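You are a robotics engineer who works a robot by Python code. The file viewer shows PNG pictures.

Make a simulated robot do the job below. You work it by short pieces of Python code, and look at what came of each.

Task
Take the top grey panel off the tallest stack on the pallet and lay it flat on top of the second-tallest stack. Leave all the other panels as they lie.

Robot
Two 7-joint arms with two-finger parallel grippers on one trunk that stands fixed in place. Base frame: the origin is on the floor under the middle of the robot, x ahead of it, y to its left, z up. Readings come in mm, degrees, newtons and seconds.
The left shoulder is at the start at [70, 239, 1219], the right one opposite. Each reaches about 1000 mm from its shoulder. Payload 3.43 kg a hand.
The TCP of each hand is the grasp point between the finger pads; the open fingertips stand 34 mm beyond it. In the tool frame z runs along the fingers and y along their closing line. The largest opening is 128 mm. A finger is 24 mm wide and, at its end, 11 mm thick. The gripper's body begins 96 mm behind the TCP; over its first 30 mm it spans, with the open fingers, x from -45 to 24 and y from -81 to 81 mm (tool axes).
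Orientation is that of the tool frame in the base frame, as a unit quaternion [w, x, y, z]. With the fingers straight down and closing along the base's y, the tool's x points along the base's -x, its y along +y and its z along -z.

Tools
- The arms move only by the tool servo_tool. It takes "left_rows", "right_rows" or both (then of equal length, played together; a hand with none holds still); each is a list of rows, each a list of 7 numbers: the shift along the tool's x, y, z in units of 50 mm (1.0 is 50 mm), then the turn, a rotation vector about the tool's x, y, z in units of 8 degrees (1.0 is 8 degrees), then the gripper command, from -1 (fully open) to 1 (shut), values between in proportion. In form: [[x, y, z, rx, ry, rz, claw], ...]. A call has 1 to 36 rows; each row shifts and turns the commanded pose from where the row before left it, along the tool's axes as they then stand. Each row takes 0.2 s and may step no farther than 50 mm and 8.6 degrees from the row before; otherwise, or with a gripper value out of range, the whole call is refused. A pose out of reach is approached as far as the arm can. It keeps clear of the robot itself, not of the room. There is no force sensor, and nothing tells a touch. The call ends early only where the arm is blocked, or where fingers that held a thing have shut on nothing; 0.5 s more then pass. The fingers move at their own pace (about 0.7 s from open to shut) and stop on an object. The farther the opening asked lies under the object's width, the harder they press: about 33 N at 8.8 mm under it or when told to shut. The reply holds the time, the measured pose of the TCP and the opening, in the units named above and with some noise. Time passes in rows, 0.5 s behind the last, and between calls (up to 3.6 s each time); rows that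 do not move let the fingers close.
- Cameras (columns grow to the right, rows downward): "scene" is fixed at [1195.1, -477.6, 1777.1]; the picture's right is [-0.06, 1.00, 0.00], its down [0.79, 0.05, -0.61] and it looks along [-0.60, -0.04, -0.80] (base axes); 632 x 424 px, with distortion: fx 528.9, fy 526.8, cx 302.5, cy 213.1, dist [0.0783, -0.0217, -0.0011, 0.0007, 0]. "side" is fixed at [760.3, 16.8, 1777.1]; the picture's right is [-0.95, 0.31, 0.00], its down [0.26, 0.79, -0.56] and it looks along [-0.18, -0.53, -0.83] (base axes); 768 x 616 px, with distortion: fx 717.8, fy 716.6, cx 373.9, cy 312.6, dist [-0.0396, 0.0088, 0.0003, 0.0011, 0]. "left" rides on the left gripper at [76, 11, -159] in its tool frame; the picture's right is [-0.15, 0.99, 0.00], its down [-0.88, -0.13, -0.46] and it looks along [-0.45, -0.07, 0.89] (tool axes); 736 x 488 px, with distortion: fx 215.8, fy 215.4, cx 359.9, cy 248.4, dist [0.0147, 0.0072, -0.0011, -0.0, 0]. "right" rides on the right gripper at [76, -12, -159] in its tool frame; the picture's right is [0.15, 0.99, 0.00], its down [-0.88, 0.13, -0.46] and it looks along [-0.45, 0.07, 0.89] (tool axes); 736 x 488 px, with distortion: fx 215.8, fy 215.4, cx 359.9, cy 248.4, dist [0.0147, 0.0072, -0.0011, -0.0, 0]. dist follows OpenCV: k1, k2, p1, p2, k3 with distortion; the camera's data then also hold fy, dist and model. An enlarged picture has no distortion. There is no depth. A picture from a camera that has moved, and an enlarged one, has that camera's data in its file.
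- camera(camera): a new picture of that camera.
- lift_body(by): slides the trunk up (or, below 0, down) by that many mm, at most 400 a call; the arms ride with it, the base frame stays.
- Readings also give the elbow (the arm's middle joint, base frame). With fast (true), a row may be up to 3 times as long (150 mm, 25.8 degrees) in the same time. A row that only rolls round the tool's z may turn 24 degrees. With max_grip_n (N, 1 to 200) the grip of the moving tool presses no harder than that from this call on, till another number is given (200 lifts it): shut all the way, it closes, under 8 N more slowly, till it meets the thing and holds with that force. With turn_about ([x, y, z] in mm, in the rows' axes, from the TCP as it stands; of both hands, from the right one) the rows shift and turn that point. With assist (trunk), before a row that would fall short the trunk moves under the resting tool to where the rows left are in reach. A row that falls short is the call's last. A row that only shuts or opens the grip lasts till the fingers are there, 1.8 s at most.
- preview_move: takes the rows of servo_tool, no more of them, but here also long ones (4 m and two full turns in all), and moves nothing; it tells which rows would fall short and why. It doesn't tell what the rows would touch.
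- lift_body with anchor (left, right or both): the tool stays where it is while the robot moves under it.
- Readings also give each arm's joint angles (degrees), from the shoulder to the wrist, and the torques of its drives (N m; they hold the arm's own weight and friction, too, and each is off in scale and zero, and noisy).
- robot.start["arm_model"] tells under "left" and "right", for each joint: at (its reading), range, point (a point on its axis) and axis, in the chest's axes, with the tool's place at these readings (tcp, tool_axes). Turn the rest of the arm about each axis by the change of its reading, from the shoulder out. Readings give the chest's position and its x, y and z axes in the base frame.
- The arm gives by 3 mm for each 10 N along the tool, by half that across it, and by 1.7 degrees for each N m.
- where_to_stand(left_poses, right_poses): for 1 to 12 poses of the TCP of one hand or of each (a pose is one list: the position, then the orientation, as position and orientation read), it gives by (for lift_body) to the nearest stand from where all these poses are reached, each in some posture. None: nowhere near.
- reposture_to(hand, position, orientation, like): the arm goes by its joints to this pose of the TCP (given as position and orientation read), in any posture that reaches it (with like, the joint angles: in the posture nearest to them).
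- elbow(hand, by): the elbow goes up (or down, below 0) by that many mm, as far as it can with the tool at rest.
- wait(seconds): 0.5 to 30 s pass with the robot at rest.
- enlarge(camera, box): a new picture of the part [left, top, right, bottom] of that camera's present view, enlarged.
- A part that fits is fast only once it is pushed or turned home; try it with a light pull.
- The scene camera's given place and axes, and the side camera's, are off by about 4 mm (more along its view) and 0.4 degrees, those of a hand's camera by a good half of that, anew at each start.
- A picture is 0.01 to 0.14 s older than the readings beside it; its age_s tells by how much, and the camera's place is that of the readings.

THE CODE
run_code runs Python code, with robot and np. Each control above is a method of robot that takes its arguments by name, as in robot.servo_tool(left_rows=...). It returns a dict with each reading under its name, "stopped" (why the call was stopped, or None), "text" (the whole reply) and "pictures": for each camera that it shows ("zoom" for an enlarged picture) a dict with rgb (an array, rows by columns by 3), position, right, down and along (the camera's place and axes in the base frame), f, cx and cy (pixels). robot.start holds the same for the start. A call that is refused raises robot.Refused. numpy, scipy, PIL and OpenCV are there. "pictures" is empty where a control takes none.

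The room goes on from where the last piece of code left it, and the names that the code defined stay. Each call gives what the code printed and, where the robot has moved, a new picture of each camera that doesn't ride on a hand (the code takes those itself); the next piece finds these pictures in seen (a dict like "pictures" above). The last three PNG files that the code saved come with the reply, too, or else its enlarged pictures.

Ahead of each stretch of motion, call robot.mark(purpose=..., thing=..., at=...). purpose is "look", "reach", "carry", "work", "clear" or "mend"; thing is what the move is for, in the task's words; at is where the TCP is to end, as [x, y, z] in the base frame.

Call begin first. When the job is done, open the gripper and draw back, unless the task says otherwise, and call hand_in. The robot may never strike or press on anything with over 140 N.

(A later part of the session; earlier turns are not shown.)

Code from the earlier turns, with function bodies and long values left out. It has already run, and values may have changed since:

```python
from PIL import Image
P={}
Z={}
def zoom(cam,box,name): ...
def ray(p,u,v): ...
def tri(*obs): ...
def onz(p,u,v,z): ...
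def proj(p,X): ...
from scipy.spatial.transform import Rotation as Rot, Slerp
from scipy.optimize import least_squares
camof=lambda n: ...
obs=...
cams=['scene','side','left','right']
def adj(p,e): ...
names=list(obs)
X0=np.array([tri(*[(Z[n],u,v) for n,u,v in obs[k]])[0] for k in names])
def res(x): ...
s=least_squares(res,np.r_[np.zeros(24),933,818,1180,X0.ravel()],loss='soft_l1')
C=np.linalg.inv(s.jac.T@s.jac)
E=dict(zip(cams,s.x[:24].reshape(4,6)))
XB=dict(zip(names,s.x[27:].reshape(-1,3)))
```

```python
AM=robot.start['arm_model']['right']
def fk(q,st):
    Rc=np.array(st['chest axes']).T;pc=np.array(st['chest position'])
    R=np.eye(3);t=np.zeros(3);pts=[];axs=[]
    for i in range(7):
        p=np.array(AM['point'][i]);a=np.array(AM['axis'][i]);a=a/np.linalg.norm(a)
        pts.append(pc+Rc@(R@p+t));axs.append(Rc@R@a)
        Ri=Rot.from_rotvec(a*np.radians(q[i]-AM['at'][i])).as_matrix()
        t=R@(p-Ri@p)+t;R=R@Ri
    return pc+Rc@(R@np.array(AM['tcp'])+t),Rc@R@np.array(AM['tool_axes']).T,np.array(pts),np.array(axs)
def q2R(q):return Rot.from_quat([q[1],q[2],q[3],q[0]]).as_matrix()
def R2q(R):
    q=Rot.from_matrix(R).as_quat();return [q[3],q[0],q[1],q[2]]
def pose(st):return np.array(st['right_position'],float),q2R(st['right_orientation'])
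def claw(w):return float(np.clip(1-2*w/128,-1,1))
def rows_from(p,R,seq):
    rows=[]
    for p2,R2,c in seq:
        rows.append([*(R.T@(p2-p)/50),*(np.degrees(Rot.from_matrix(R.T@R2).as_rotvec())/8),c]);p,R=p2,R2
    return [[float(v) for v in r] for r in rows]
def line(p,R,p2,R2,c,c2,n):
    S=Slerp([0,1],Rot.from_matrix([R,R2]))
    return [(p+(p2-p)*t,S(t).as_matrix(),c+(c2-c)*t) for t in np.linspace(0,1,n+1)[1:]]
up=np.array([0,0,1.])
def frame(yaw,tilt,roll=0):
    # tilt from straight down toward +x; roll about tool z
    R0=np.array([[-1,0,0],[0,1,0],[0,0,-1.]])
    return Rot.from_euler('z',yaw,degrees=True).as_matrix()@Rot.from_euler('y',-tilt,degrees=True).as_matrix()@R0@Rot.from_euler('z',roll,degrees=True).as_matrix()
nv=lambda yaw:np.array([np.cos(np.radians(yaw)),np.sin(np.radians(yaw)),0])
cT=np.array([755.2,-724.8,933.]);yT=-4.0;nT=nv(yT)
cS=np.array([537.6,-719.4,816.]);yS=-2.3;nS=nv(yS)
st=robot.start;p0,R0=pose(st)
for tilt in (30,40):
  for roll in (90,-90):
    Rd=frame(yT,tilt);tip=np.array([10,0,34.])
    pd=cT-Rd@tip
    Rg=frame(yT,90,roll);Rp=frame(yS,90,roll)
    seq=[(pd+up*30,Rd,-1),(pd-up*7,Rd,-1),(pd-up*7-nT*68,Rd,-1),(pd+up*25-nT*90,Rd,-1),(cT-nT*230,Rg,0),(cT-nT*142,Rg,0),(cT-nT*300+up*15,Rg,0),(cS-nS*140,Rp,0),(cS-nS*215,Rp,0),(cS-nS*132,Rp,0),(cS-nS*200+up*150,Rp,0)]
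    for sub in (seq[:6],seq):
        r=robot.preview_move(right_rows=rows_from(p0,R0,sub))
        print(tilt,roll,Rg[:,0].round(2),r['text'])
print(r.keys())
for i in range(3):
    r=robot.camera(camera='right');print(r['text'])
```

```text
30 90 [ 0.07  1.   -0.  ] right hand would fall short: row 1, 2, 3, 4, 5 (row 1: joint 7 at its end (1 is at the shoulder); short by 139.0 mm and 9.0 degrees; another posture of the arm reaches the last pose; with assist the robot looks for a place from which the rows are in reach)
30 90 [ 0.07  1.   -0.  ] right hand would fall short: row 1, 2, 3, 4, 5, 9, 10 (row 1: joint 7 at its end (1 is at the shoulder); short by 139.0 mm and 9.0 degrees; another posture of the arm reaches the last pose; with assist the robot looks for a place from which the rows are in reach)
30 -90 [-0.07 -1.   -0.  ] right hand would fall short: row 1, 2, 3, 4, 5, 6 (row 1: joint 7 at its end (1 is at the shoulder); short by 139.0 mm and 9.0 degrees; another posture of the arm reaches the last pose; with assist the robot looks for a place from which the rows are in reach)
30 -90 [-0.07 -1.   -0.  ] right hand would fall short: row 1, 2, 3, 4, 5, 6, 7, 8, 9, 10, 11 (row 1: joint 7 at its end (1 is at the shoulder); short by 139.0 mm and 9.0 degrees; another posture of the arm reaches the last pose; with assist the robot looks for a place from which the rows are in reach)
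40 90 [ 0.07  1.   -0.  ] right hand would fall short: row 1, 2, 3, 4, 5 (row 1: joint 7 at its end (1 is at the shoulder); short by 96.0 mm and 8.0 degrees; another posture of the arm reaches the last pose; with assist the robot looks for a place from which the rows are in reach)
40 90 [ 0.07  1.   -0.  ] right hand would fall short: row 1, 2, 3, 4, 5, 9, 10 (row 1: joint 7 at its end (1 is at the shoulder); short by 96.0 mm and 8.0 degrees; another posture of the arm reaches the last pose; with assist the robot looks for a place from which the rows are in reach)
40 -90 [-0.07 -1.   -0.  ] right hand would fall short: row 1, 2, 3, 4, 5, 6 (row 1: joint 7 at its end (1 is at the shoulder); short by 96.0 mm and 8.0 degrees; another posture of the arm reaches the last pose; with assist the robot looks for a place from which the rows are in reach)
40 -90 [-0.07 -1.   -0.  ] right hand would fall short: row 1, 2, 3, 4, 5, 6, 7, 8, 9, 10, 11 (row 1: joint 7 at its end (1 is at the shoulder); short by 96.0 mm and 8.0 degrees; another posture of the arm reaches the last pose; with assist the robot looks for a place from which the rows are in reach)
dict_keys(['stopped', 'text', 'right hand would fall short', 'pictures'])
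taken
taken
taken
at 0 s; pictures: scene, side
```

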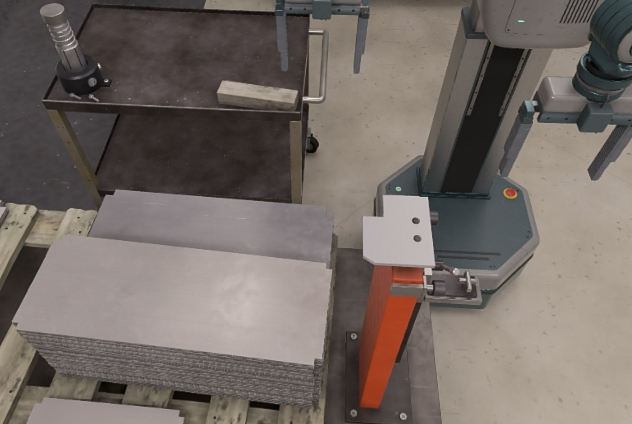

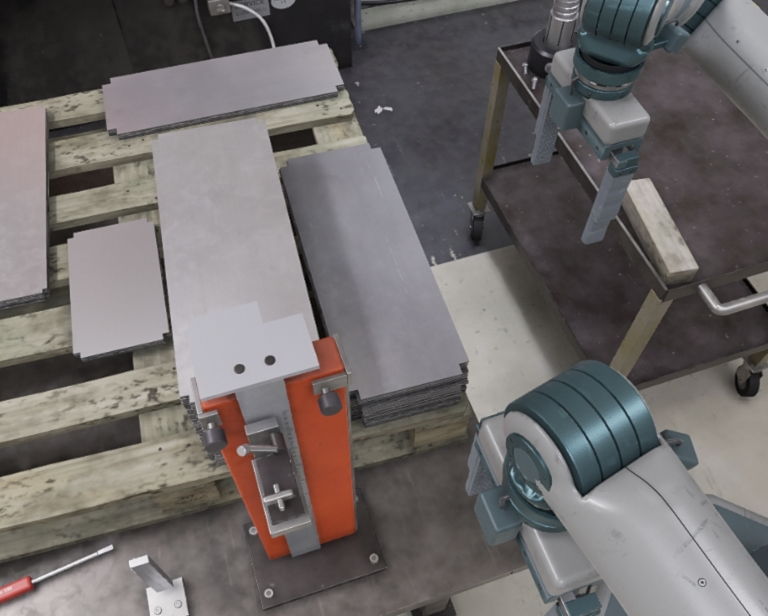

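```python
rng=np.array(AM['range'])
def ik(p,R,q0,st,ez=None,lim=True):
    def f(q):
        pp,RR,pts,_=fk(q,st)
        r=list(pp-p)+list(np.degrees(Rot.from_matrix(R.T@RR).as_rotvec())*5)+list((q-q0)*0.01)
        if ez is not None:r.append((pts[3][2]-ez)*0.05)
        return r
    s=least_squares(f,np.clip(q0,rng[:,0]+1,rng[:,1]-1),bounds=(rng[:,0],rng[:,1]) if lim else (-np.inf,np.inf))
    return s.x,np.linalg.norm(s.fun[:6])
def follow(seq,st,lim=False):
    q=np.array(st['right_joint angles']);p,R=pose(st)
    for p2,R2,c in seq:
        for pp,RR,_ in line(p,R,p2,R2,0,0,8):q,e=ik(pp,RR,q,st,lim=lim)
        p,R=p2,R2
        print(p.round(),q.round(),round(e,1),'elbow',fk(q,st)[2][3].round())
for tilt in (40,55):
    Rd=frame(yT,tilt,0);pd=cT-Rd@np.array([10,0,34.])
    for ez in (1250,1150,1100,1050,1000):
        q,e=ik(pd,Rd,np.array(st['right_joint angles']),st,ez,False);print(tilt,ez,q.round(),round(e,1),fk(q,st)[2][3].round())
for tilt in (40,50):
  for roll in (90,-90):
    Rd=frame(yT,tilt,180);tip=np.array([-10,0,34.])
    pd=cT-Rd@tip
    Rg=frame(yT,90,roll);Rp=frame(yS,90,roll)
    seq=[((p0+pd)/2,frame(-2,tilt/2,90),-1),(pd+up*30,Rd,-1),(pd-up*7,Rd,-1),(pd-up*7-nT*68,Rd,-1),(pd+up*25-nT*90,Rd,-1),(cT-nT*230,Rg,0),(cT-nT*142,Rg,0),(cT-nT*300+up*15,Rg,0),(cS-nS*140,Rp,0),(cS-nS*215,Rp,0),(cS-nS*132,Rp,0),(cS-nS*200+up*150,Rp,0)]
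    r=robot.preview_move(right_rows=rows_from(p0,R0,seq))
    print(tilt,roll,r['text'])
    follow(seq,st)
```

```text
40 1250 [ 102.   63. -128.   56.  -58.   32. -197.] 0.0 [ 283. -610. 1245.]
40 1150 [  66.   65.  -60.   56.  -96.   51. -190.] 0.0 [ 267. -613. 1149.]
40 1100 [  53.   59.  -30.   56. -112.   62. -193.] 0.0 [ 276. -596. 1100.]
40 1050 [  48.   48.   -1.   56. -132.   73. -201.] 0.0 [ 305. -556. 1053.]
40 1000 [  51.   37.   21.   56. -153.   82. -212.] 0.1 [ 347. -507. 1032.]
55 1250 [ 104.   69. -136.   66.  -41.    9. -212.] 0.0 [ 245. -630. 1241.]
55 1150 [  59.   72.  -65.   66.  -91.   27. -187.] 0.0 [ 214. -636. 1148.]
55 1100 [  42.   67.  -35.   66. -102.   37. -189.] 0.0 [ 213. -625. 1100.]
55 1050 [  34.   59.  -13.   66. -112.   47. -194.] 0.0 [ 223. -602. 1051.]
55 1000 [  33.   48.    8.   66. -126.   59. -202.] 0.0 [ 252. -560. 1002.]
40 90 every row is in reach
[ 542. -609. 1059.] [ 49.  83. -35. 101. -98.  86. -73.] 0.0 elbow [ 139. -662. 1194.]
[ 741. -724.  995.] [  56.   59.  -31.   57. -113.   64.  -12.] 0.0 elbow [ 278. -599. 1113.]
[ 741. -724.  958.] [  53.   58.  -30.   55. -112.   61.  -13.] 0.0 elbow [ 276. -595. 1098.]
[ 673. -719.  958.] [  38.   69.  -27.   73. -107.   57.   -4.] 0.0 elbow [ 193. -634. 1109.]
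[ 651. -718.  990.] [  36.   74.  -26.   78. -104.   58.   -1.] 0.0 elbow [ 170. -647. 1132.]
[ 526. -709.  933.] [  13.   91.  -66.   92. -264.   53.   85.] 0.0 elbow [  87. -667. 1202.]
[ 614. -715.  933.] [  22.   82.  -60.   82. -269.   39.   87.] 0.0 elbow [ 117. -659. 1144.]
[ 456. -704.  948.] [  10.   98.  -74.  100. -262.   64.   86.] 0.0 elbow [  73. -667. 1252.]
[ 398. -714.  816.] [   4.   84.  -80.   82. -269.   76.   91.] 0.0 elbow [  80. -661. 1141.]
[ 323. -711.  816.] [  -2.   85.  -84.   84. -268.   87.   91.] 0.0 elbow [  69. -663. 1152.]
[ 406. -714.  816.] [   5.   83.  -79.   82. -269.   75.   91.] 0.0 elbow [  82. -660. 1140.]
[ 338. -711.  966.] [   1.  105.  -86.  104. -267.   85.   91.] 0.0 elbow [  70. -661. 1300.]
40 -90 every row is in reach
[ 542. -609. 1059.] [ 49.  83. -35. 101. -98.  86. -73.] 0.0 elbow [ 139. -662. 1194.]
[ 741. -724.  995.] [  56.   59.  -31.   57. -113.   64.  -12.] 0.0 elbow [ 278. -599. 1113.]
[ 741. -724.  958.] [  53.   58.  -30.   55. -112.   61.  -13.] 0.0 elbow [ 276. -595. 1098.]
[ 673. -719.  958.] [  38.   69.  -27.   73. -107.   57.   -4.] 0.0 elbow [ 193. -634. 1109.]
[ 651. -718.  990.] [  36.   74.  -26.   78. -104.   58.   -1.] 0.0 elbow [ 170. -647. 1132.]
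[ 526. -709.  933.] [ 20.  91. -73.  92.  96.  53. -95.] 0.0 elbow [  86. -667. 1201.]
[ 614. -715.  933.] [ 28.  82. -67.  82.  92.  40. -93.] 0.0 elbow [ 121. -659. 1149.]
[ 456. -704.  948.] [ 17.  98. -80. 100.  97.  63. -94.] 0.0 elbow [  67. -667. 1248.]
[ 398. -714.  816.] [ 10.  84. -87.  82.  92.  77. -89.] 0.0 elbow [  85. -661. 1142.]
[ 323. -711.  816.] [  4.  85. -91.  84.  92.  88. -89.] 0.0 elbow [  73. -663. 1152.]
[ 406. -714.  816.] [ 11.  83. -86.  81.  91.  75. -89.] 0.0 elbow [  86. -660. 1141.]
[ 338. -711.  966.] [  8. 105. -90. 104.  92.  82. -89.] 0.0 elbow [  58. -661. 1299.]
50 90 every row is in reach
[ 540. -609. 1057.] [ 48.  88. -38. 105. -97.  76. -72.] 0.0 elbow [ 112. -666. 1215.]
[ 736. -723.  993.] [  49.   66.  -35.   65. -105.   48.   -8.] 0.0 elbow [ 230. -622. 1113.]
[ 736. -723.  956.] [  46.   65.  -35.   63. -104.   44.  -10.] 0.0 elbow [ 230. -618. 1099.]
[ 668. -719.  956.] [  32.   76.  -35.   78. -101.   36.   -0.] 0.0 elbow [ 155. -651. 1135.]
[ 646. -717.  988.] [ 30.  82. -34.  83. -99.  36.   3.] 0.0 elbow [ 131. -660. 1167.]
[ 526. -709.  933.] [  18.   91.  -70.   92. -264.   53.   85.] 0.0 elbow [  86. -667. 1202.]
[ 614. -715.  933.] [  26.   82.  -65.   82. -268.   39.   87.] 0.0 elbow [ 119. -659. 1147.]
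[ 456. -704.  948.] [  14.   98.  -78.  100. -263.   64.   86.] 0.0 elbow [  69. -667. 1250.]
[ 398. -714.  816.] [   8.   84.  -84.   82. -269.   76.   91.] 0.0 elbow [  83. -661. 1142.]
[ 323. -711.  816.] [   2.   85.  -89.   84. -268.   87.   91.] 0.0 elbow [  71. -663. 1152.]
[ 406. -714.  816.] [   9.   83.  -84.   82. -269.   75.   91.] 0.0 elbow [  85. -660. 1140.]
[ 338. -711.  966.] [   6.  105.  -89.  104. -268.   83.   91.] 0.0 elbow [  62. -661. 1299.]
50 -90 every row is in reach
[ 540. -609. 1057.] [ 48.  88. -38. 105. -97.  76. -72.] 0.0 elbow [ 112. -666. 1215.]
[ 736. -723.  993.] [  49.   66.  -35.   65. -105.   48.   -8.] 0.0 elbow [ 230. -622. 1113.]
[ 736. -723.  956.] [  46.   65.  -35.   63. -104.   44.  -10.] 0.0 elbow [ 230. -618. 1099.]
[ 668. -719.  956.] [  32.   76.  -35.   78. -101.   36.   -0.] 0.0 elbow [ 155. -651. 1135.]
[ 646. -717.  988.] [ 30.  82. -34.  83. -99.  36.   3.] 0.0 elbow [ 131. -660. 1167.]
[ 526. -709.  933.] [ 30.  91. -83.  92.  96.  53. -95.] 0.0 elbow [  85. -667. 1201.]
[ 614. -715.  933.] [ 37.  83. -78.  82.  93.  41. -93.] 0.0 elbow [ 126. -659. 1155.]
[ 456. -704.  948.] [ 27.  98. -88. 100.  96.  61. -95.] 0.0 elbow [  58. -667. 1244.]
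[ 398. -714.  816.] [ 19.  84. -97.  82.  93.  78. -89.] 0.0 elbow [  91. -661. 1144.]
[ 323. -711.  816.] [  13.   85. -101.   84.   93.   88.  -89.] 0.0 elbow [  78. -663. 1152.]
[ 406. -714.  816.] [ 19.  83. -96.  81.  93.  77. -89.] 0.0 elbow [  93. -660. 1142.]
[ 338. -711.  966.] [ 18. 105. -98. 104.  90.  79. -89.] 0.0 elbow [  40. -660. 1296.]
at 0 s; pictures: scene, side
```

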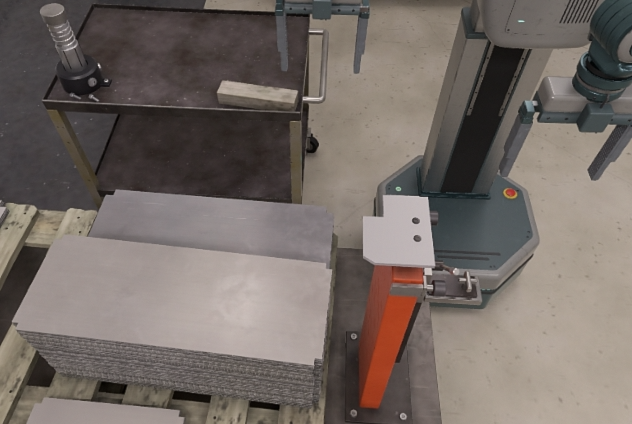

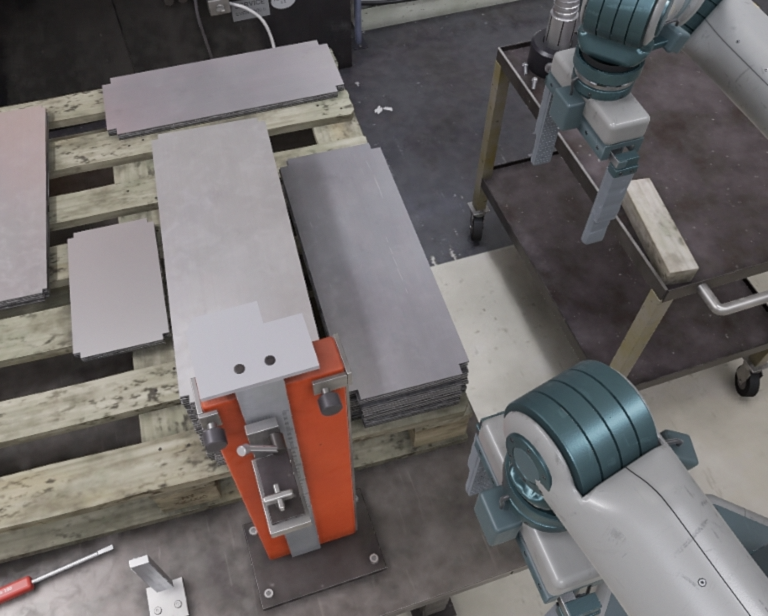

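```python
def prof(n,a=3,b=3):
    v=np.ones(n)
    for i in range(a):v[i]=min(v[i],(i+1)/(a+1))
    for i in range(b):v[-1-i]=min(v[-1-i],(i+1)/(b+1))
    return np.cumsum(v)/v.sum()
def bez(pts,t):
    pts=[np.array(p,float) for p in pts]
    while len(pts)>1:pts=[a+(b-a)*t for a,b in zip(pts,pts[1:])]
    return pts[0]
cmd=[p0,R0];LOG=[]
def go(seq,check=True,**kw):
    global st
    rows=rows_from(cmd[0],cmd[1],seq);a=np.array(rows)
    print('max step',np.linalg.norm(a[:,:3],axis=1).max()*50,np.linalg.norm(a[:,3:6],axis=1).max()*8)
    if check:
        t=robot.preview_move(right_rows=rows)['text']
        if 'every row is in reach' not in t:print('NOT MOVED',t);return None
    r=robot.servo_tool(right_rows=rows,**kw);st=r;LOG.append(r)
    cmd[0],cmd[1]=seq[-1][0],seq[-1][1]
    p,R=pose(r)
    print('stopped',r['stopped'],'clock',r['clock'],'\ncmd',cmd[0].round(1),'meas',p,'err',(p-cmd[0]).round(1),'rot err',np.degrees(Rot.from_matrix(R@cmd[1].T).as_rotvec()).round(2),'w',r['right_width'])
    print(r['right_joint angles'],r['right_joint torques'],r['right_elbow'],r['chest position'])
    return r
Rd=frame(yT,40,180);tipd=np.array([-10,0,34.]);pd=cT+nT*3-Rd@tipd
pe=pd+up*14
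seq=[(bez([p0,p0+(pe-p0)*[.35,.45,.15],pe+up*80-nT*25,pe],t),frame(yT*t,40*t,180*t),-1) for t in prof(27)]
robot.mark(purpose='reach',thing='top grey panel of the tallest stack',at=pd.tolist())
r=go(seq)
print(r['text'])
h=robot.camera(camera='right')['pictures']['right'];Image.fromarray(h['rgb']).save('h1.png');Z['r1']=h
def zat(cam,X,half,name):
    p=robot.camera(camera=cam)['pictures'][cam];u,v=proj(p,X)[0];H,W=p['rgb'].shape[:2];hv=half*H/W
    u=np.clip(u,half,W-half);v=np.clip(v,hv,H-hv)
    r=robot.enlarge(camera=cam,box=[int(u-half),int(v-hv),int(u+half),int(v+hv)])
    Z[name]=r['pictures']['zoom'];Image.fromarray(Z[name]['rgb']).save(name+'.png');return Z[name]
zat('scene',cT+up*20,70,'sF');zat('side',cT+up*20,70,'dF');
```

```text
max step 25.516918186873394 7.845217918942714
stopped None clock 6.0 
cmd [ 744.  -724.   979.5] meas [ 743.8 -722.6  980. ] err [-0.2  1.4  0.5] rot err [-0.22 -0.13 -0.1 ] w 128.0
[50.8, 56.0, -19.1, 58.3, -119.6, 67.4, -13.6] [20.06, 12.72, 7.05, 6.83, 0.34, -0.81, -0.08] [282.5, -590.0, 1087.0] [5.9, -2.7, 1218.7]
clock: 6.0
left_position: [592.6, -116.0, 1149.2]
left_orientation: [-0.001, 0.001, 1.0, 0.001]
left_width: 128.1
left_joint angles: [104.8, -0.3, -84.9, 75.3, -76.9, 98.3, -102.7]
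left_joint torques: [30.77, 2.17, 8.4, -2.78, -0.37, -0.21, 0.21]
left_elbow: [481.2, 204.3, 1333.6]
right_position: [743.8, -722.6, 980.0]
right_orientation: [0.014, 0.939, -0.033, 0.343]
right_width: 128.0
right_joint angles: [50.8, 56.0, -19.1, 58.3, -119.6, 67.4, -13.6]
right_joint torques: [20.06, 12.72, 7.05, 6.83, 0.34, -0.81, -0.08]
right_elbow: [282.5, -590.0, 1087.0]
right joints allow a turn about the tool's z of: [210.0, -160.0]
trunk travel left (down, up): [-700.0, 240.0]
chest position: [5.9, -2.7, 1218.7]
chest axes: [[1.0, 0.0, -0.0043], [0.0, 1.0, 0.0026], [0.0043, -0.0026, 1.0]]
at 6 s; pictures: scene, side, h1.png, sF.png, dF.png
```

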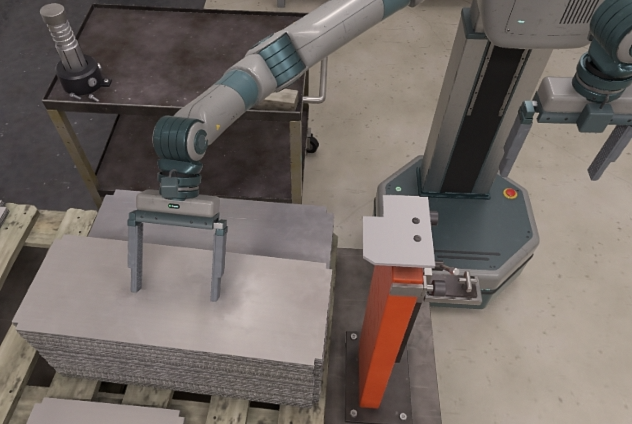

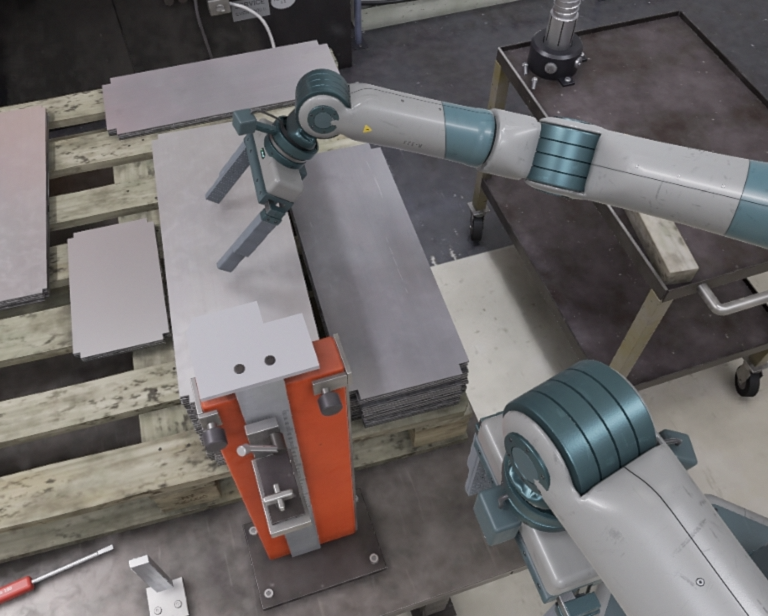

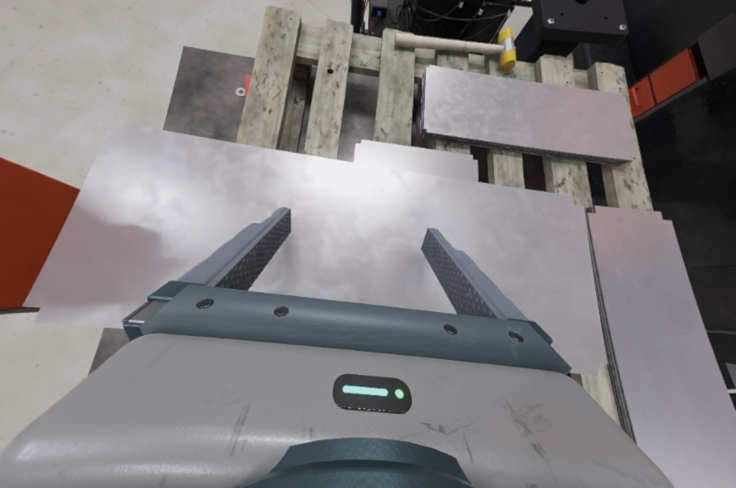

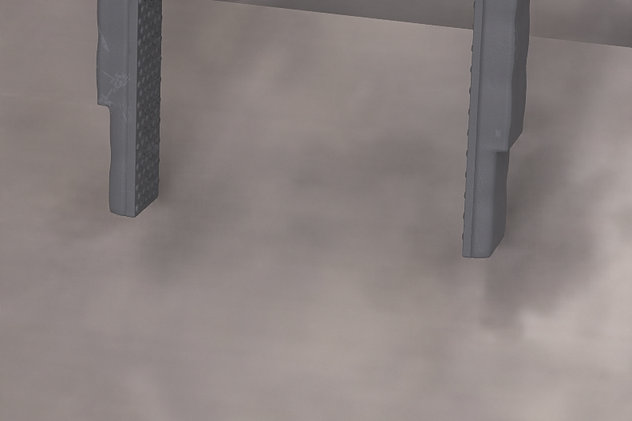

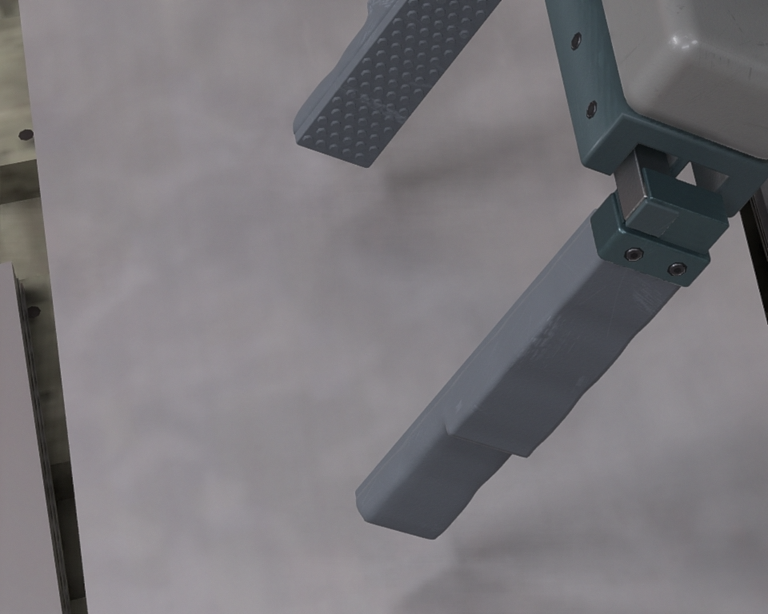

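```python
A=lambda n:adj(Z[n],E[camof(n)])
p,R=pose(st)
for nm,t,o in [('upper inner',[12,64,34],[(A('sF'),134,217),(A('dF'),295,143)]),('lower inner',[-12,64,34],[(A('sF'),158,196),(A('dF'),369,169)]),('near upper inner',[12,-64,34],[(A('sF'),462,257),(A('dF'),356,491)])]:
    print(nm,(p+R@t).round(1),tri(*o))
print('hand cam on tall corners')
for k in names:
    if k[0]=='T':print(k,proj(A('r1'),XB[k])[0].round(1))
print('4th',tri((A('r1'),426,130),(A('d0'),47,288)),tri((A('r1'),625,160),(A('d0'),46,108)))
print('small',tri((A('d0'),167,332),(A('s0'),180,410)),tri((A('d0'),152,222),(A('s0'),45,397)))
r=robot.enlarge(camera='right',box=[10,100,200,340]);Z['rB']=r['pictures']['zoom'];Image.fromarray(Z['rB']['rgb']).save('rB.png')
r=robot.enlarge(camera='right',box=[530,170,650,250]);Z['rC']=r['pictures']['zoom'];Image.fromarray(Z['rC']['rgb']).save('rC.png')
for k in names:
    if k[0]=='T':print(k,proj(A('rB'),XB[k])[0].round(1),proj(A('rC'),XB[k])[0].round(1))
```

```text
upper inner [ 770.2 -788.7  962. ] (array([ 772.3, -789.9,  962.7]), [0.0, 0.0])
lower inner [ 751.9 -787.5  946.5] (array([ 754.1, -789. ,  946.7]), [0.0, 0.0])
near upper inner [ 779.4 -661.1  961.5] (array([ 780.5, -661.1,  961.5]), [0.3, 0.3])
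hand cam on tall corners
T_fm_a [599.3 371.4]
T_fm_b [609.7 359.8]
T_fp_a [585.8 203. ]
T_fp_b [575. 193.]
T_np_a [128.5 121.3]
T_np_i [124.5 131. ]
T_np_b [111.  128.6]
T_nm_a [ 39.9 318.8]
T_nm_i [ 47.1 303.6]
T_nm_b [ 29.3 302.4]
4th (array([1089.2, -887.3,  736.3]), [2.3, 2.3]) (array([ 1066.3, -1406. ,   721.6]), [7.5, 7.5])
small (array([ 896.6, -729.7,  732.9]), [1.0, 1.0]) (array([ 884.9, -991.8,  732.8]), [1.0, 1.0])
T_fm_a [1229.3  545.2] [ 420.3 1208.6]
T_fm_b [1249.3  521.8] [ 480.  1138.7]
T_fp_a [1207.   208.1] [353.8 203.3]
T_fp_b [1186.1  187.6] [291.5 142.2]
T_np_a [291.9  46.2] [-2375.1  -279.6]
T_np_i [283.7  65.4] [-2399.6  -222.2]
T_np_b [259.   61.9] [-2473.2  -232.7]
T_nm_a [129.9 437.2] [-2858.    886.4]
T_nm_i [141.2 408. ] [-2824.3   799.4]
T_nm_b [111.5 405. ] [-2913.1   790.2]
at 6 s; pictures: rB.png, rC.png
```

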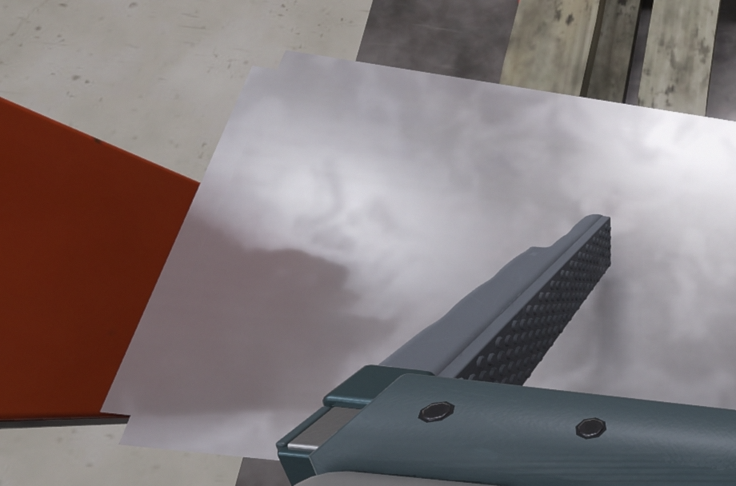

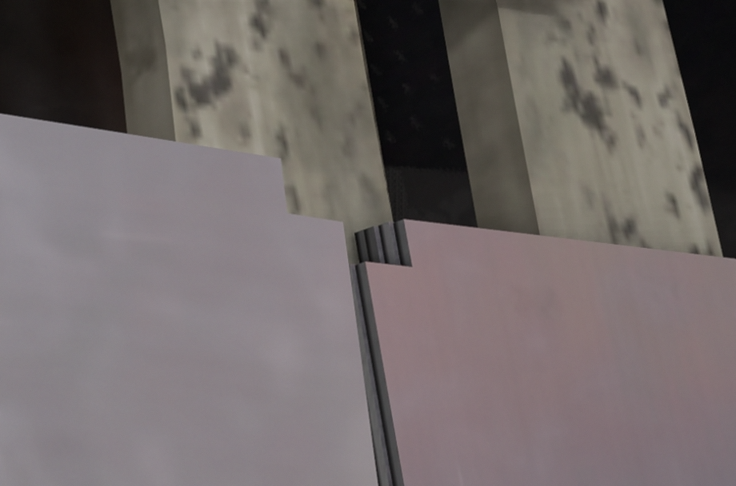

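```python
cT=np.array([753.2,-724.0,932.7]);cS=np.array([535.6,-718.6,815.5])
def wrench(r,r0):
    q=r['right_joint angles'];p,R,pts,axs=fk(q,r)
    J=np.array([np.cross(a,(p+R@[0,0,34]-pt)/1000) for a,pt in zip(axs,pts)])
    dt=np.array(r['right_joint torques'])-r0['right_joint torques']
    return np.linalg.lstsq(J,-dt,rcond=None)[0].round(1),dt.round(2),J[:,2].round(3)
pp=pe-up*21
robot.mark(purpose='work',thing='top grey panel: slide it to an overhang',at=(pp-nT*68).tolist())
seq=[(pe-up*d,Rd,-1) for d in (6,12,16,19,21)]+[(pp-nT*d,Rd,-1) for d in (2,6,12,18)]
r=go(seq)
print(wrench(LOG[-1],LOG[0]))
zat('scene',XB['T_np_a'],55,'sG');zat('scene',XB['T_fp_b'],55,'sH');
```

```text
max step 6.000000000000013 0.0
stopped None clock 8.3 
cmd [ 726.1 -722.8  958.5] meas [ 729.4 -721.3  965.1] err [3.3 1.5 6.6] rot err [-0.04 -1.11 -0.02] w 127.9
[44.9, 58.1, -17.4, 62.8, -117.6, 64.7, -11.6] [10.02, 12.89, 2.79, 2.1, -0.04, 2.32, -0.03] [256.7, -598.4, 1075.8] [5.2, -0.7, 1218.8]
(array([ 9.4,  0.6, 10.4]), array([-10.04,   0.17,  -4.26,  -4.73,  -0.38,   3.13,   0.05]), array([ 0.678,  0.342,  0.396,  0.291,  0.032, -0.176,  0.   ]))
at 8 s; pictures: scene, side, sG.png, sH.png
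```

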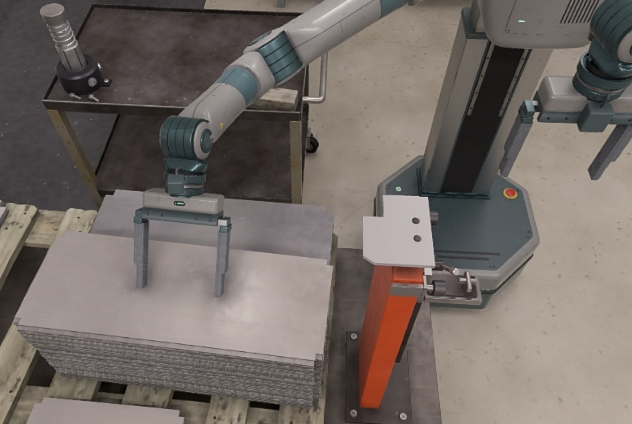

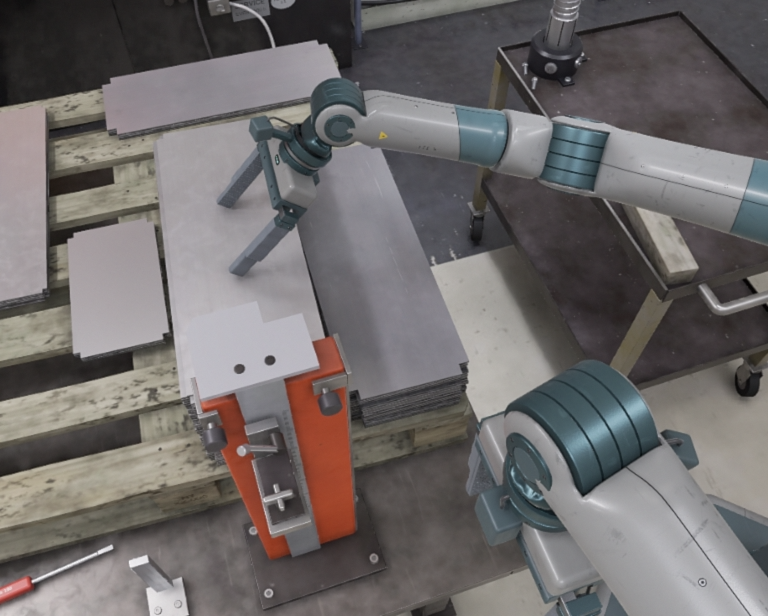

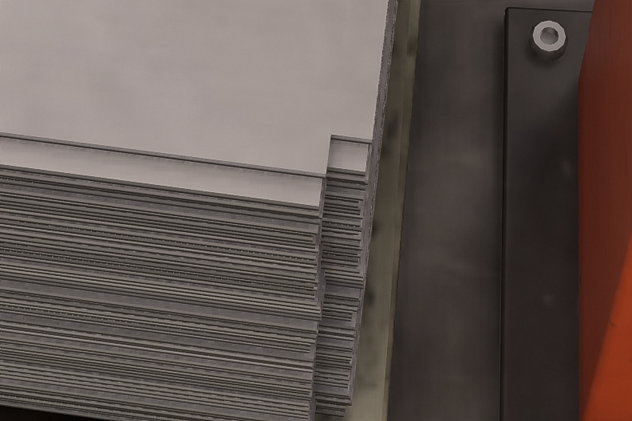

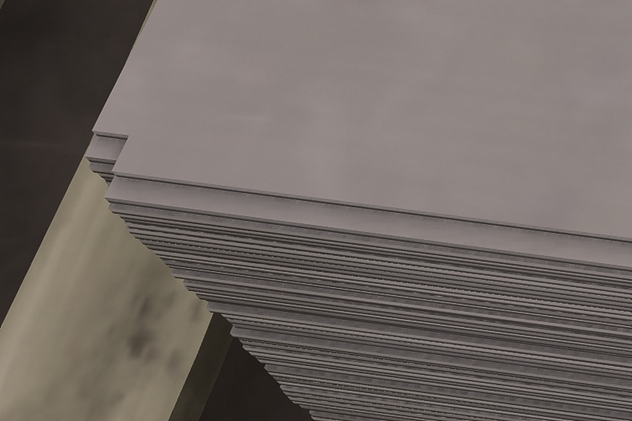

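```python
print(onz(A('sG'),325,175,932.8)-XB['T_np_a'],onz(A('sH'),112,172,932.8)-XB['T_fp_b'])
robot.mark(purpose='work',thing='top grey panel: slide it to an overhang',at=(pp-nT*72).tolist())
r=go([(pp-nT*(18+54*t),Rd,-1) for t in prof(8,2,2)])
zat('scene',XB['T_np_a']-nT*40,55,'sG');zat('scene',XB['T_fp_b']-nT*40,55,'sH');zat('scene',XB['T_nm_a']-nT*68,55,'sI');
```

```text
[-7.97573372  1.28496421 -0.00962242] [-8.01166245  1.49580113 -0.01424171]
max step 9.000000000000012 0.0
stopped None clock 10.4 
cmd [ 672.2 -719.   958.5] meas [ 674.3 -718.2  966.1] err [2.1 0.8 7.6] rot err [-0.15 -1.11 -0.06] w 128.0
[31.2, 64.6, -10.7, 75.0, -113.8, 63.6, -5.8] [8.62, 15.86, 3.22, 2.35, -0.02, 2.2, -0.17] [195.6, -627.0, 1075.8] [5.0, -0.7, 1218.5]
at 10 s; pictures: scene, side, sG.png, sH.png, sI.png
```

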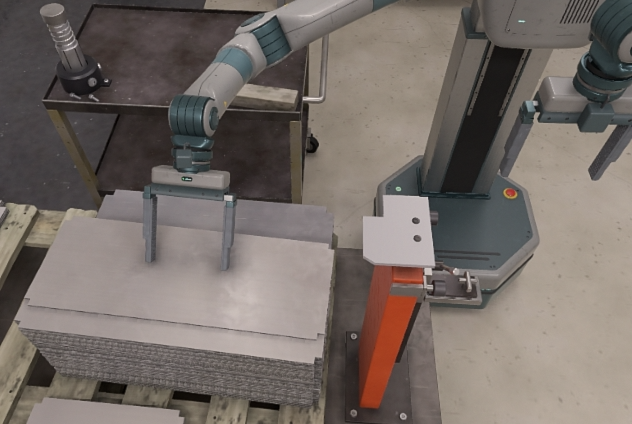

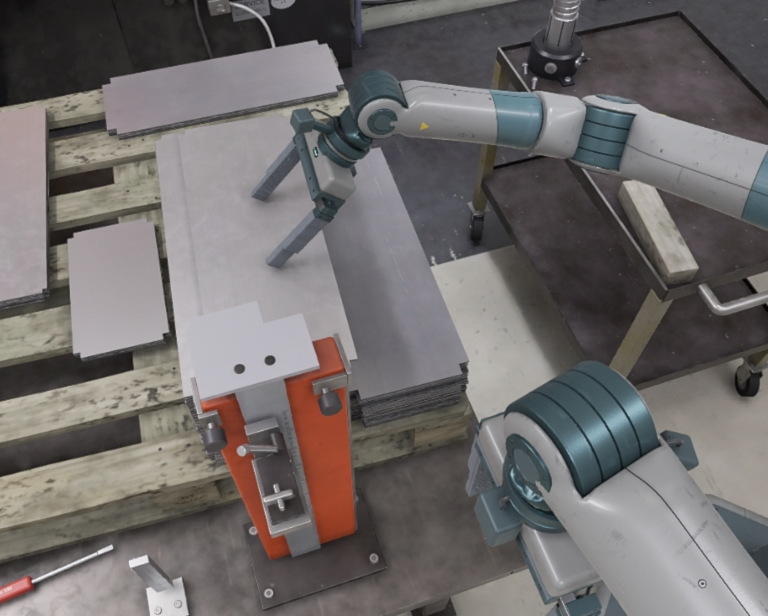

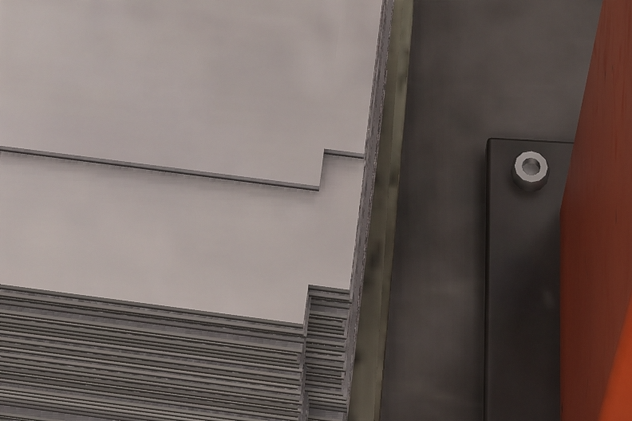

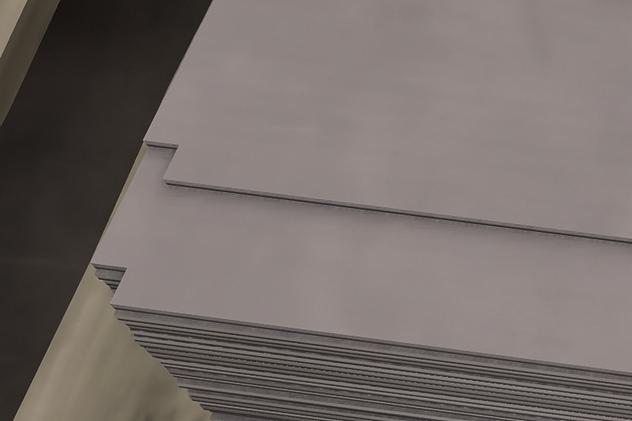

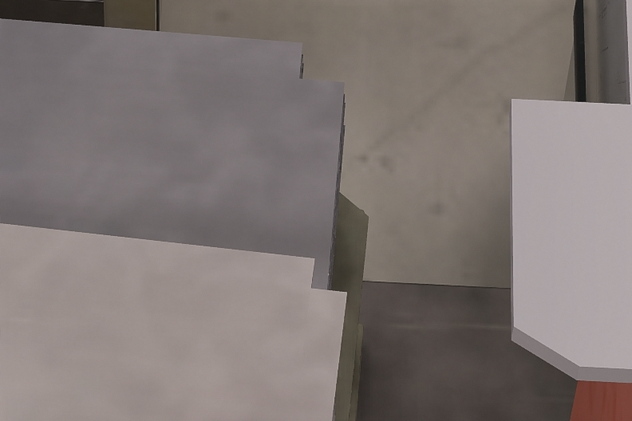

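```python
d1=onz(A('sG'),319,187,932.8)-XB['T_np_a'];d2=onz(A('sH'),163,179,932.8)-XB['T_fp_b'];d3=onz(A('sI'),314,258,932.8)-XB['T_nm_a']
print(d1,d2,d3)
dm=(d1+d2)/2;dm[2]=0;cP=cT+dm;edge=cP-nT*98.3-up*1.5;print('overhang',-dm@nT,'edge',edge)
Rg=frame(yT,90,90);ppre=edge-nT*50;pg=edge+nT*20
pa=cmd[0].copy()
sm=lambda t:np.clip(t,0,1)**2*(3-2*np.clip(t,0,1))
seq=[(pa+up*5+nT*1,Rd,-1),(pa+up*13+nT*1.5,Rd,-1)]
pb=seq[-1][0]
for t in prof(18,2,2):
    pos=bez([pb,pb+up*45-nT*20,ppre+up*70-nT*35,ppre-nT*45,ppre],t)
    s=min(t/.88,1)
    seq.append((pos,frame(yT,40+50*s,180-90*s),claw(128-84*min(t/.7,1))))
q=np.array(st['right_joint angles'])
for pos,R,c in seq:
    w=(1-c)*64
    pts=np.array([pos+R@[x,sy*(w/2+dy),z] for x in(-12,12) for sy in(-1,1) for dy,z in((0,34),(11,34),(17,0),(17,-96))])
    u=(pts-edge)@nT;dz=pts[:,2]-edge[2]
    cl=np.where(u>0,dz,np.hypot(u,dz))
    q,e=ik(pos,R,q,st)
    print(pos.round(),round(w),'clear',cl.min().round(1),'umax',u.max().round(),'zmin',dz.min().round(),q.round(),round(e,1))
print(robot.preview_move(right_rows=rows_from(cmd[0],cmd[1],seq+[(pg,Rg,0)]))['text'])
```

```text
[-4.42591492e+01  2.84123842e+00 -9.62242049e-03] [-4.52354457e+01  2.86589965e+00 -1.42417072e-02] [-4.38932323e+01  2.84771233e+00 -1.82568766e-02]
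overhang 44.837350169035425 edge [ 610.39215644 -714.2893696   931.2       ]
[ 673. -719.  963.] 128 clear -1.5 umax 94.0 zmin -1.0 [  33.   64.  -12.   73. -114.   65.   -7.] 0.0
[ 674. -719.  971.] 128 clear 6.5 umax 95.0 zmin 7.0 [  34.   64.  -12.   73. -114.   66.   -7.] 0.0
[ 672. -719.  975.] 126 clear 8.6 umax 95.0 zmin 9.0 [  32.   65.  -11.   74. -113.   64.   -9.] 0.0
[ 666. -719.  981.] 120 clear 11.8 umax 94.0 zmin 12.0 [  29.   67.   -9.   77. -112.   61.  -12.] 0.0
[ 655. -718.  988.] 113 clear 14.5 umax 88.0 zmin 15.0 [  21.   69.   -5.   81. -110.   56.  -16.] 0.0
[ 642. -717.  993.] 106 clear 15.1 umax 78.0 zmin 15.0 [  12.   71.    1.   85. -109.   50.  -21.] 0.0
[ 626. -716.  995.] 98 clear 13.8 umax 65.0 zmin 14.0 [   1.   71.   10.   88. -109.   46.  -27.] 0.0
[ 610. -715.  994.] 90 clear 11.1 umax 50.0 zmin 11.0 [  -8.   69.   19.   92. -110.   43.  -34.] 0.0
[ 595. -713.  992.] 83 clear 9.6 umax 34.0 zmin 7.0 [ -14.   65.   25.   94. -110.   40.  -42.] 0.0
[ 580. -712.  987.] 76 clear 17.8 umax 18.0 zmin 3.0 [ -18.   63.   30.   96. -110.   36.  -50.] 0.0
[ 567. -711.  981.] 68 clear 25.4 umax 3.0 zmin -2.0 [ -22.   60.   32.   98. -109.   32.  -60.] 0.0
[ 556. -711.  974.] 60 clear 31.9 umax -10.0 zmin -7.0 [ -25.   58.   33.   98. -106.   26.  -70.] 0.0
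[ 547. -710.  966.] 53 clear 36.2 umax -21.0 zmin -11.0 [ -27.   56.   33.   98. -101.   21.  -83.] 0.0
[ 542. -710.  958.] 46 clear 39.1 umax -29.0 zmin -15.0 [ -26.   53.   33.   97.  -93.   19. -100.] 0.0
[ 539. -709.  950.] 44 clear 40.4 umax -33.0 zmin -21.0 [ -22.   47.   34.   96.  -86.   21. -119.] 0.0
[ 540. -709.  943.] 44 clear 39.8 umax -35.0 zmin -28.0 [ -17.   42.   36.   94.  -81.   25. -136.] 0.0
[ 544. -710.  937.] 44 clear 36.9 umax -33.0 zmin -33.0 [ -12.   37.   38.   91.  -78.   29. -152.] 0.0
[ 551. -710.  933.] 44 clear 33.0 umax -26.0 zmin -37.0 [ -10.   36.   38.   90.  -77.   29. -154.] 0.0
[ 557. -711.  931.] 44 clear 29.3 umax -20.0 zmin -39.0 [  -9.   36.   37.   89.  -78.   29. -154.] 0.0
[ 561. -711.  931.] 44 clear 27.2 umax -16.0 zmin -39.0 [  -9.   37.   37.   88.  -78.   29. -154.] 0.0
every row is in reach
at 10 s; pictures: scene, side
```

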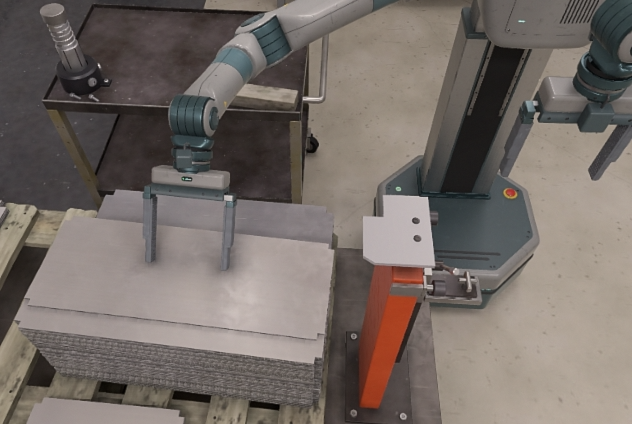

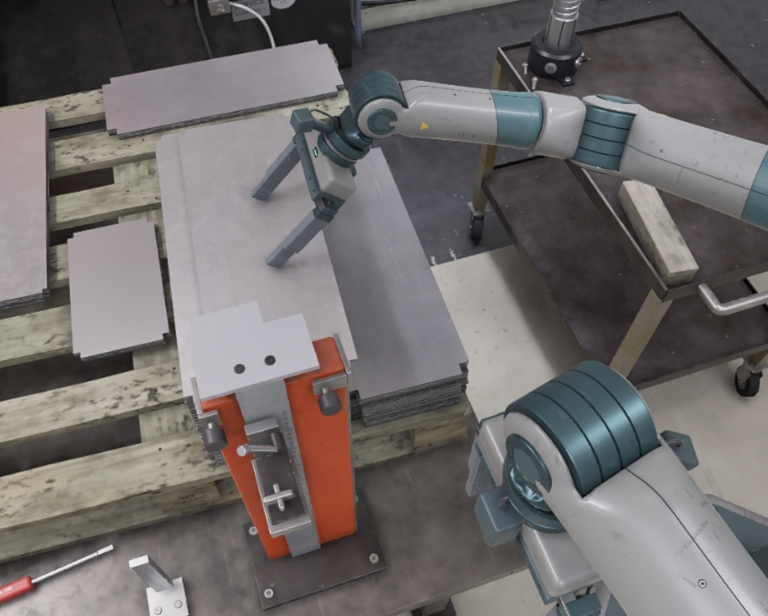

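```python
p,R=pose(st);print('tip inside stack edge',(p+R@[-12,0,34]-(cT-nT*98.3))@nT)
pa=cmd[0].copy()
robot.mark(purpose='work',thing='top grey panel: slide it to an overhang',at=(pa-nT*22-up*3).tolist())
r=go([(pa-nT*d-up*z,Rd,-1) for d,z in((1,2),(4,3),(9,3),(14,3),(19,3),(22,3))])
p,R=pose(st);print('tip inside stack edge',(p+R@[-12,0,34]-(cT-nT*98.3))@nT)
zat('scene',XB['T_np_a']-nT*40,55,'sG');zat('scene',XB['T_fp_b']-nT*40,55,'sH');
```

```text
tip inside stack edge 32.504015722110964
max step 5.000000000000009 0.0
stopped None clock 12.0 
cmd [ 650.3 -717.5  955.5] meas [ 653.2 -716.3  965.3] err [2.9 1.2 9.8] rot err [-0.1  -1.73  0.08] w 127.9
[24.6, 67.5, -7.8, 79.4, -111.8, 61.4, -3.3] [3.89, 16.28, 2.52, 0.93, 0.01, 3.08, -0.26] [169.6, -633.1, 1080.1] [3.9, -1.4, 1218.8]
tip inside stack edge 11.681267175680492
at 12 s; pictures: scene, side, sG.png, sH.png
```

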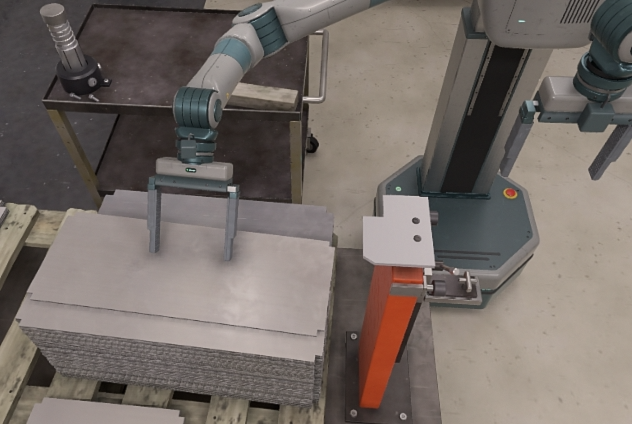

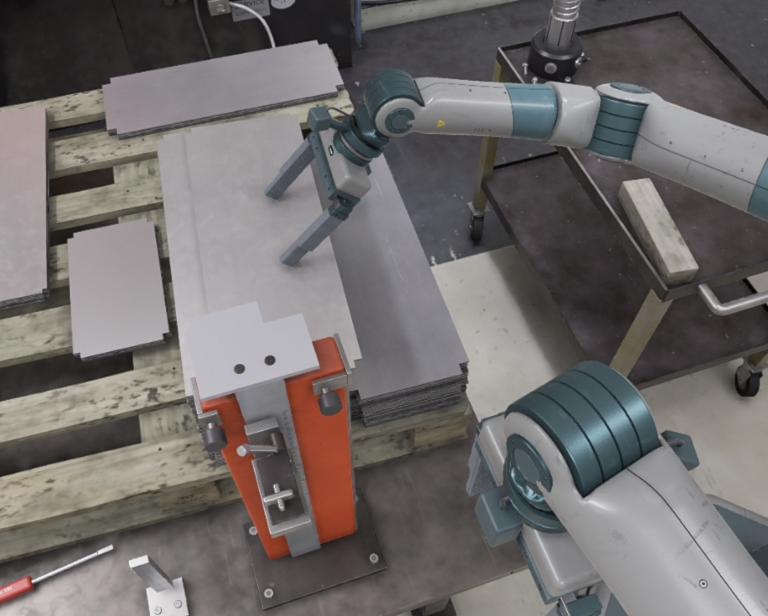

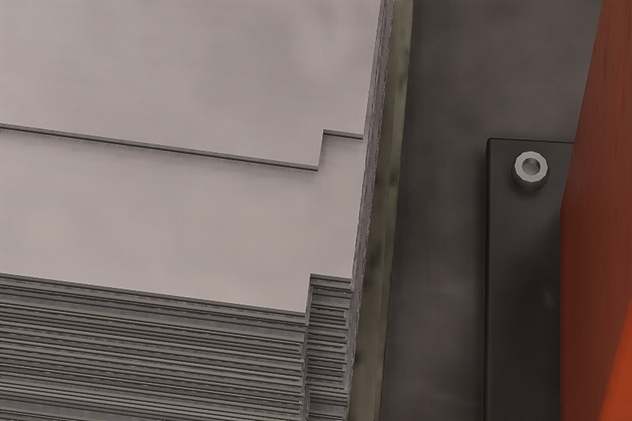

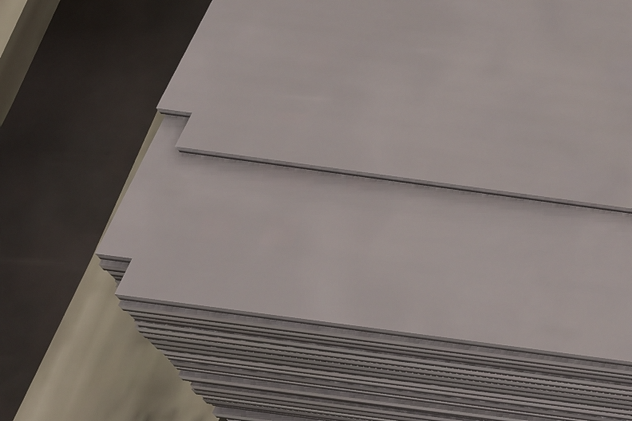

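```python
a1=onz(A('sG'),318,166,932.8);a2=onz(A('sH'),176,148,932.8)
d1=a1-XB['T_np_a'];d2=a2-XB['T_fp_b'];print(d1,d2)
print('2nd sheet',onz(A('sG'),305,313,929.7)-XB['T_np_a'],onz(A('sH'),115,293,929.7)-XB['T_fp_b'])
yP=-np.degrees(np.arctan2(*(a1-a2)[:2]));nP=nv(yP)
cP=(a1+a2)/2-nP*98.3+[-2,.8,0];edge=cP-nP*98.3;edge[2]=931.2
print(yP,cP,edge,'overhang',(cT-cP)@nT)
Rg=frame(yP,90,90);ppre=edge-nP*46;pg=edge+nP*11
pa=cmd[0].copy()
seq=[(pa+up*7+nT*1.5,Rd,-1),(pa+up*17+nT*2,Rd,-1)]
pb=seq[-1][0]
for t in prof(19,2,2):
    pos=bez([pb,pb+up*45-nT*20,ppre+up*70-nT*35,ppre-nT*45,ppre],t)
    s=min(t/.9,1)
    seq.append((pos,frame(yT+(yP-yT)*s,40+50*s,180-90*s),claw(128-88*min(t/.7,1))))
for pos,R,c in seq:
    w=(1-c)*64
    pts=np.array([pos+R@[x,sy*(w/2+dy),z] for x in(-12,12) for sy in(-1,1) for dy,z in((0,34),(11,34),(17,0),(17,-96))])
    u=(pts-edge)@nT;dz=pts[:,2]-edge[2]
    cl=np.where(u>0,dz,np.hypot(u,dz))
    print(pos.round(),round(w),'clear',cl.min().round(1),'umax',u.max().round(),'zmin',dz.min().round())
Rp=frame(yS,90,90)
rest=[(pg,Rg,0),(pg+up*25,Rg,0),(pg+up*25-nP*190,Rg,0),(cS-nS*140,Rp,0),(cS-nS*200,Rp,0),(cS-nS*132,Rp,0),(cS-nS*200+up*150,Rp,0)]
print(robot.preview_move(right_rows=rows_from(cmd[0],cmd[1],seq+rest))['text'])
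```

```text
[-5.08311807e+01  2.23637493e+00 -9.62242049e-03] [-5.59915504e+01  2.94263385e+00 -1.42417072e-02]
2nd sheet [-6.87623279  0.62328678 -3.10962242] [-8.26960885  0.67689444 -3.11424171]
-4.628180132202916 [ 699.64816886 -720.41447693  932.8       ] [ 601.66869438 -712.48273187  931.2       ] overhang 53.6714950120685
[ 652. -718.  962.] 128 clear -2.5 umax 81.0 zmin -2.0
[ 652. -718.  972.] 128 clear 7.5 umax 82.0 zmin 8.0
[ 650. -717.  976.] 126 clear 9.5 umax 82.0 zmin 9.0
[ 646. -717.  982.] 121 clear 12.6 umax 82.0 zmin 13.0
[ 636. -716.  989.] 113 clear 15.5 umax 77.0 zmin 16.0
[ 625. -715.  993.] 106 clear 16.4 umax 69.0 zmin 16.0
[ 612. -714.  995.] 98 clear 15.6 umax 59.0 zmin 16.0
[ 599. -713.  995.] 91 clear 13.4 umax 47.0 zmin 13.0
[ 586. -712.  993.] 84 clear 12.1 umax 34.0 zmin 10.0
[ 573. -711.  990.] 76 clear 17.9 umax 21.0 zmin 6.0
[ 562. -710.  985.] 69 clear 24.0 umax 8.0 zmin 2.0
[ 552. -709.  978.] 61 clear 29.1 umax -4.0 zmin -3.0
[ 544. -708.  971.] 54 clear 33.4 umax -14.0 zmin -7.0
[ 538. -708.  964.] 47 clear 35.7 umax -22.0 zmin -11.0
[ 534. -707.  956.] 40 clear 36.8 umax -28.0 zmin -14.0
[ 533. -707.  948.] 40 clear 36.9 umax -30.0 zmin -21.0
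[ 535. -707.  942.] 40 clear 35.5 umax -30.0 zmin -28.0
[ 540. -708.  936.] 40 clear 32.3 umax -28.0 zmin -32.0
[ 546. -708.  933.] 40 clear 28.3 umax -21.0 zmin -36.0
[ 552. -709.  931.] 40 clear 25.0 umax -15.0 zmin -37.0
[ 556. -709.  931.] 40 clear 23.3 umax -12.0 zmin -37.0
right hand would fall short: row 25, 26, 27 (row 25: joint 7 at its end (1 is at the shoulder); short by 4.0 mm and 0.0 degrees; another posture of the arm reaches the last pose; with assist the robot looks for a place from which the rows are in reach)
at 12 s; pictures: scene, side
```

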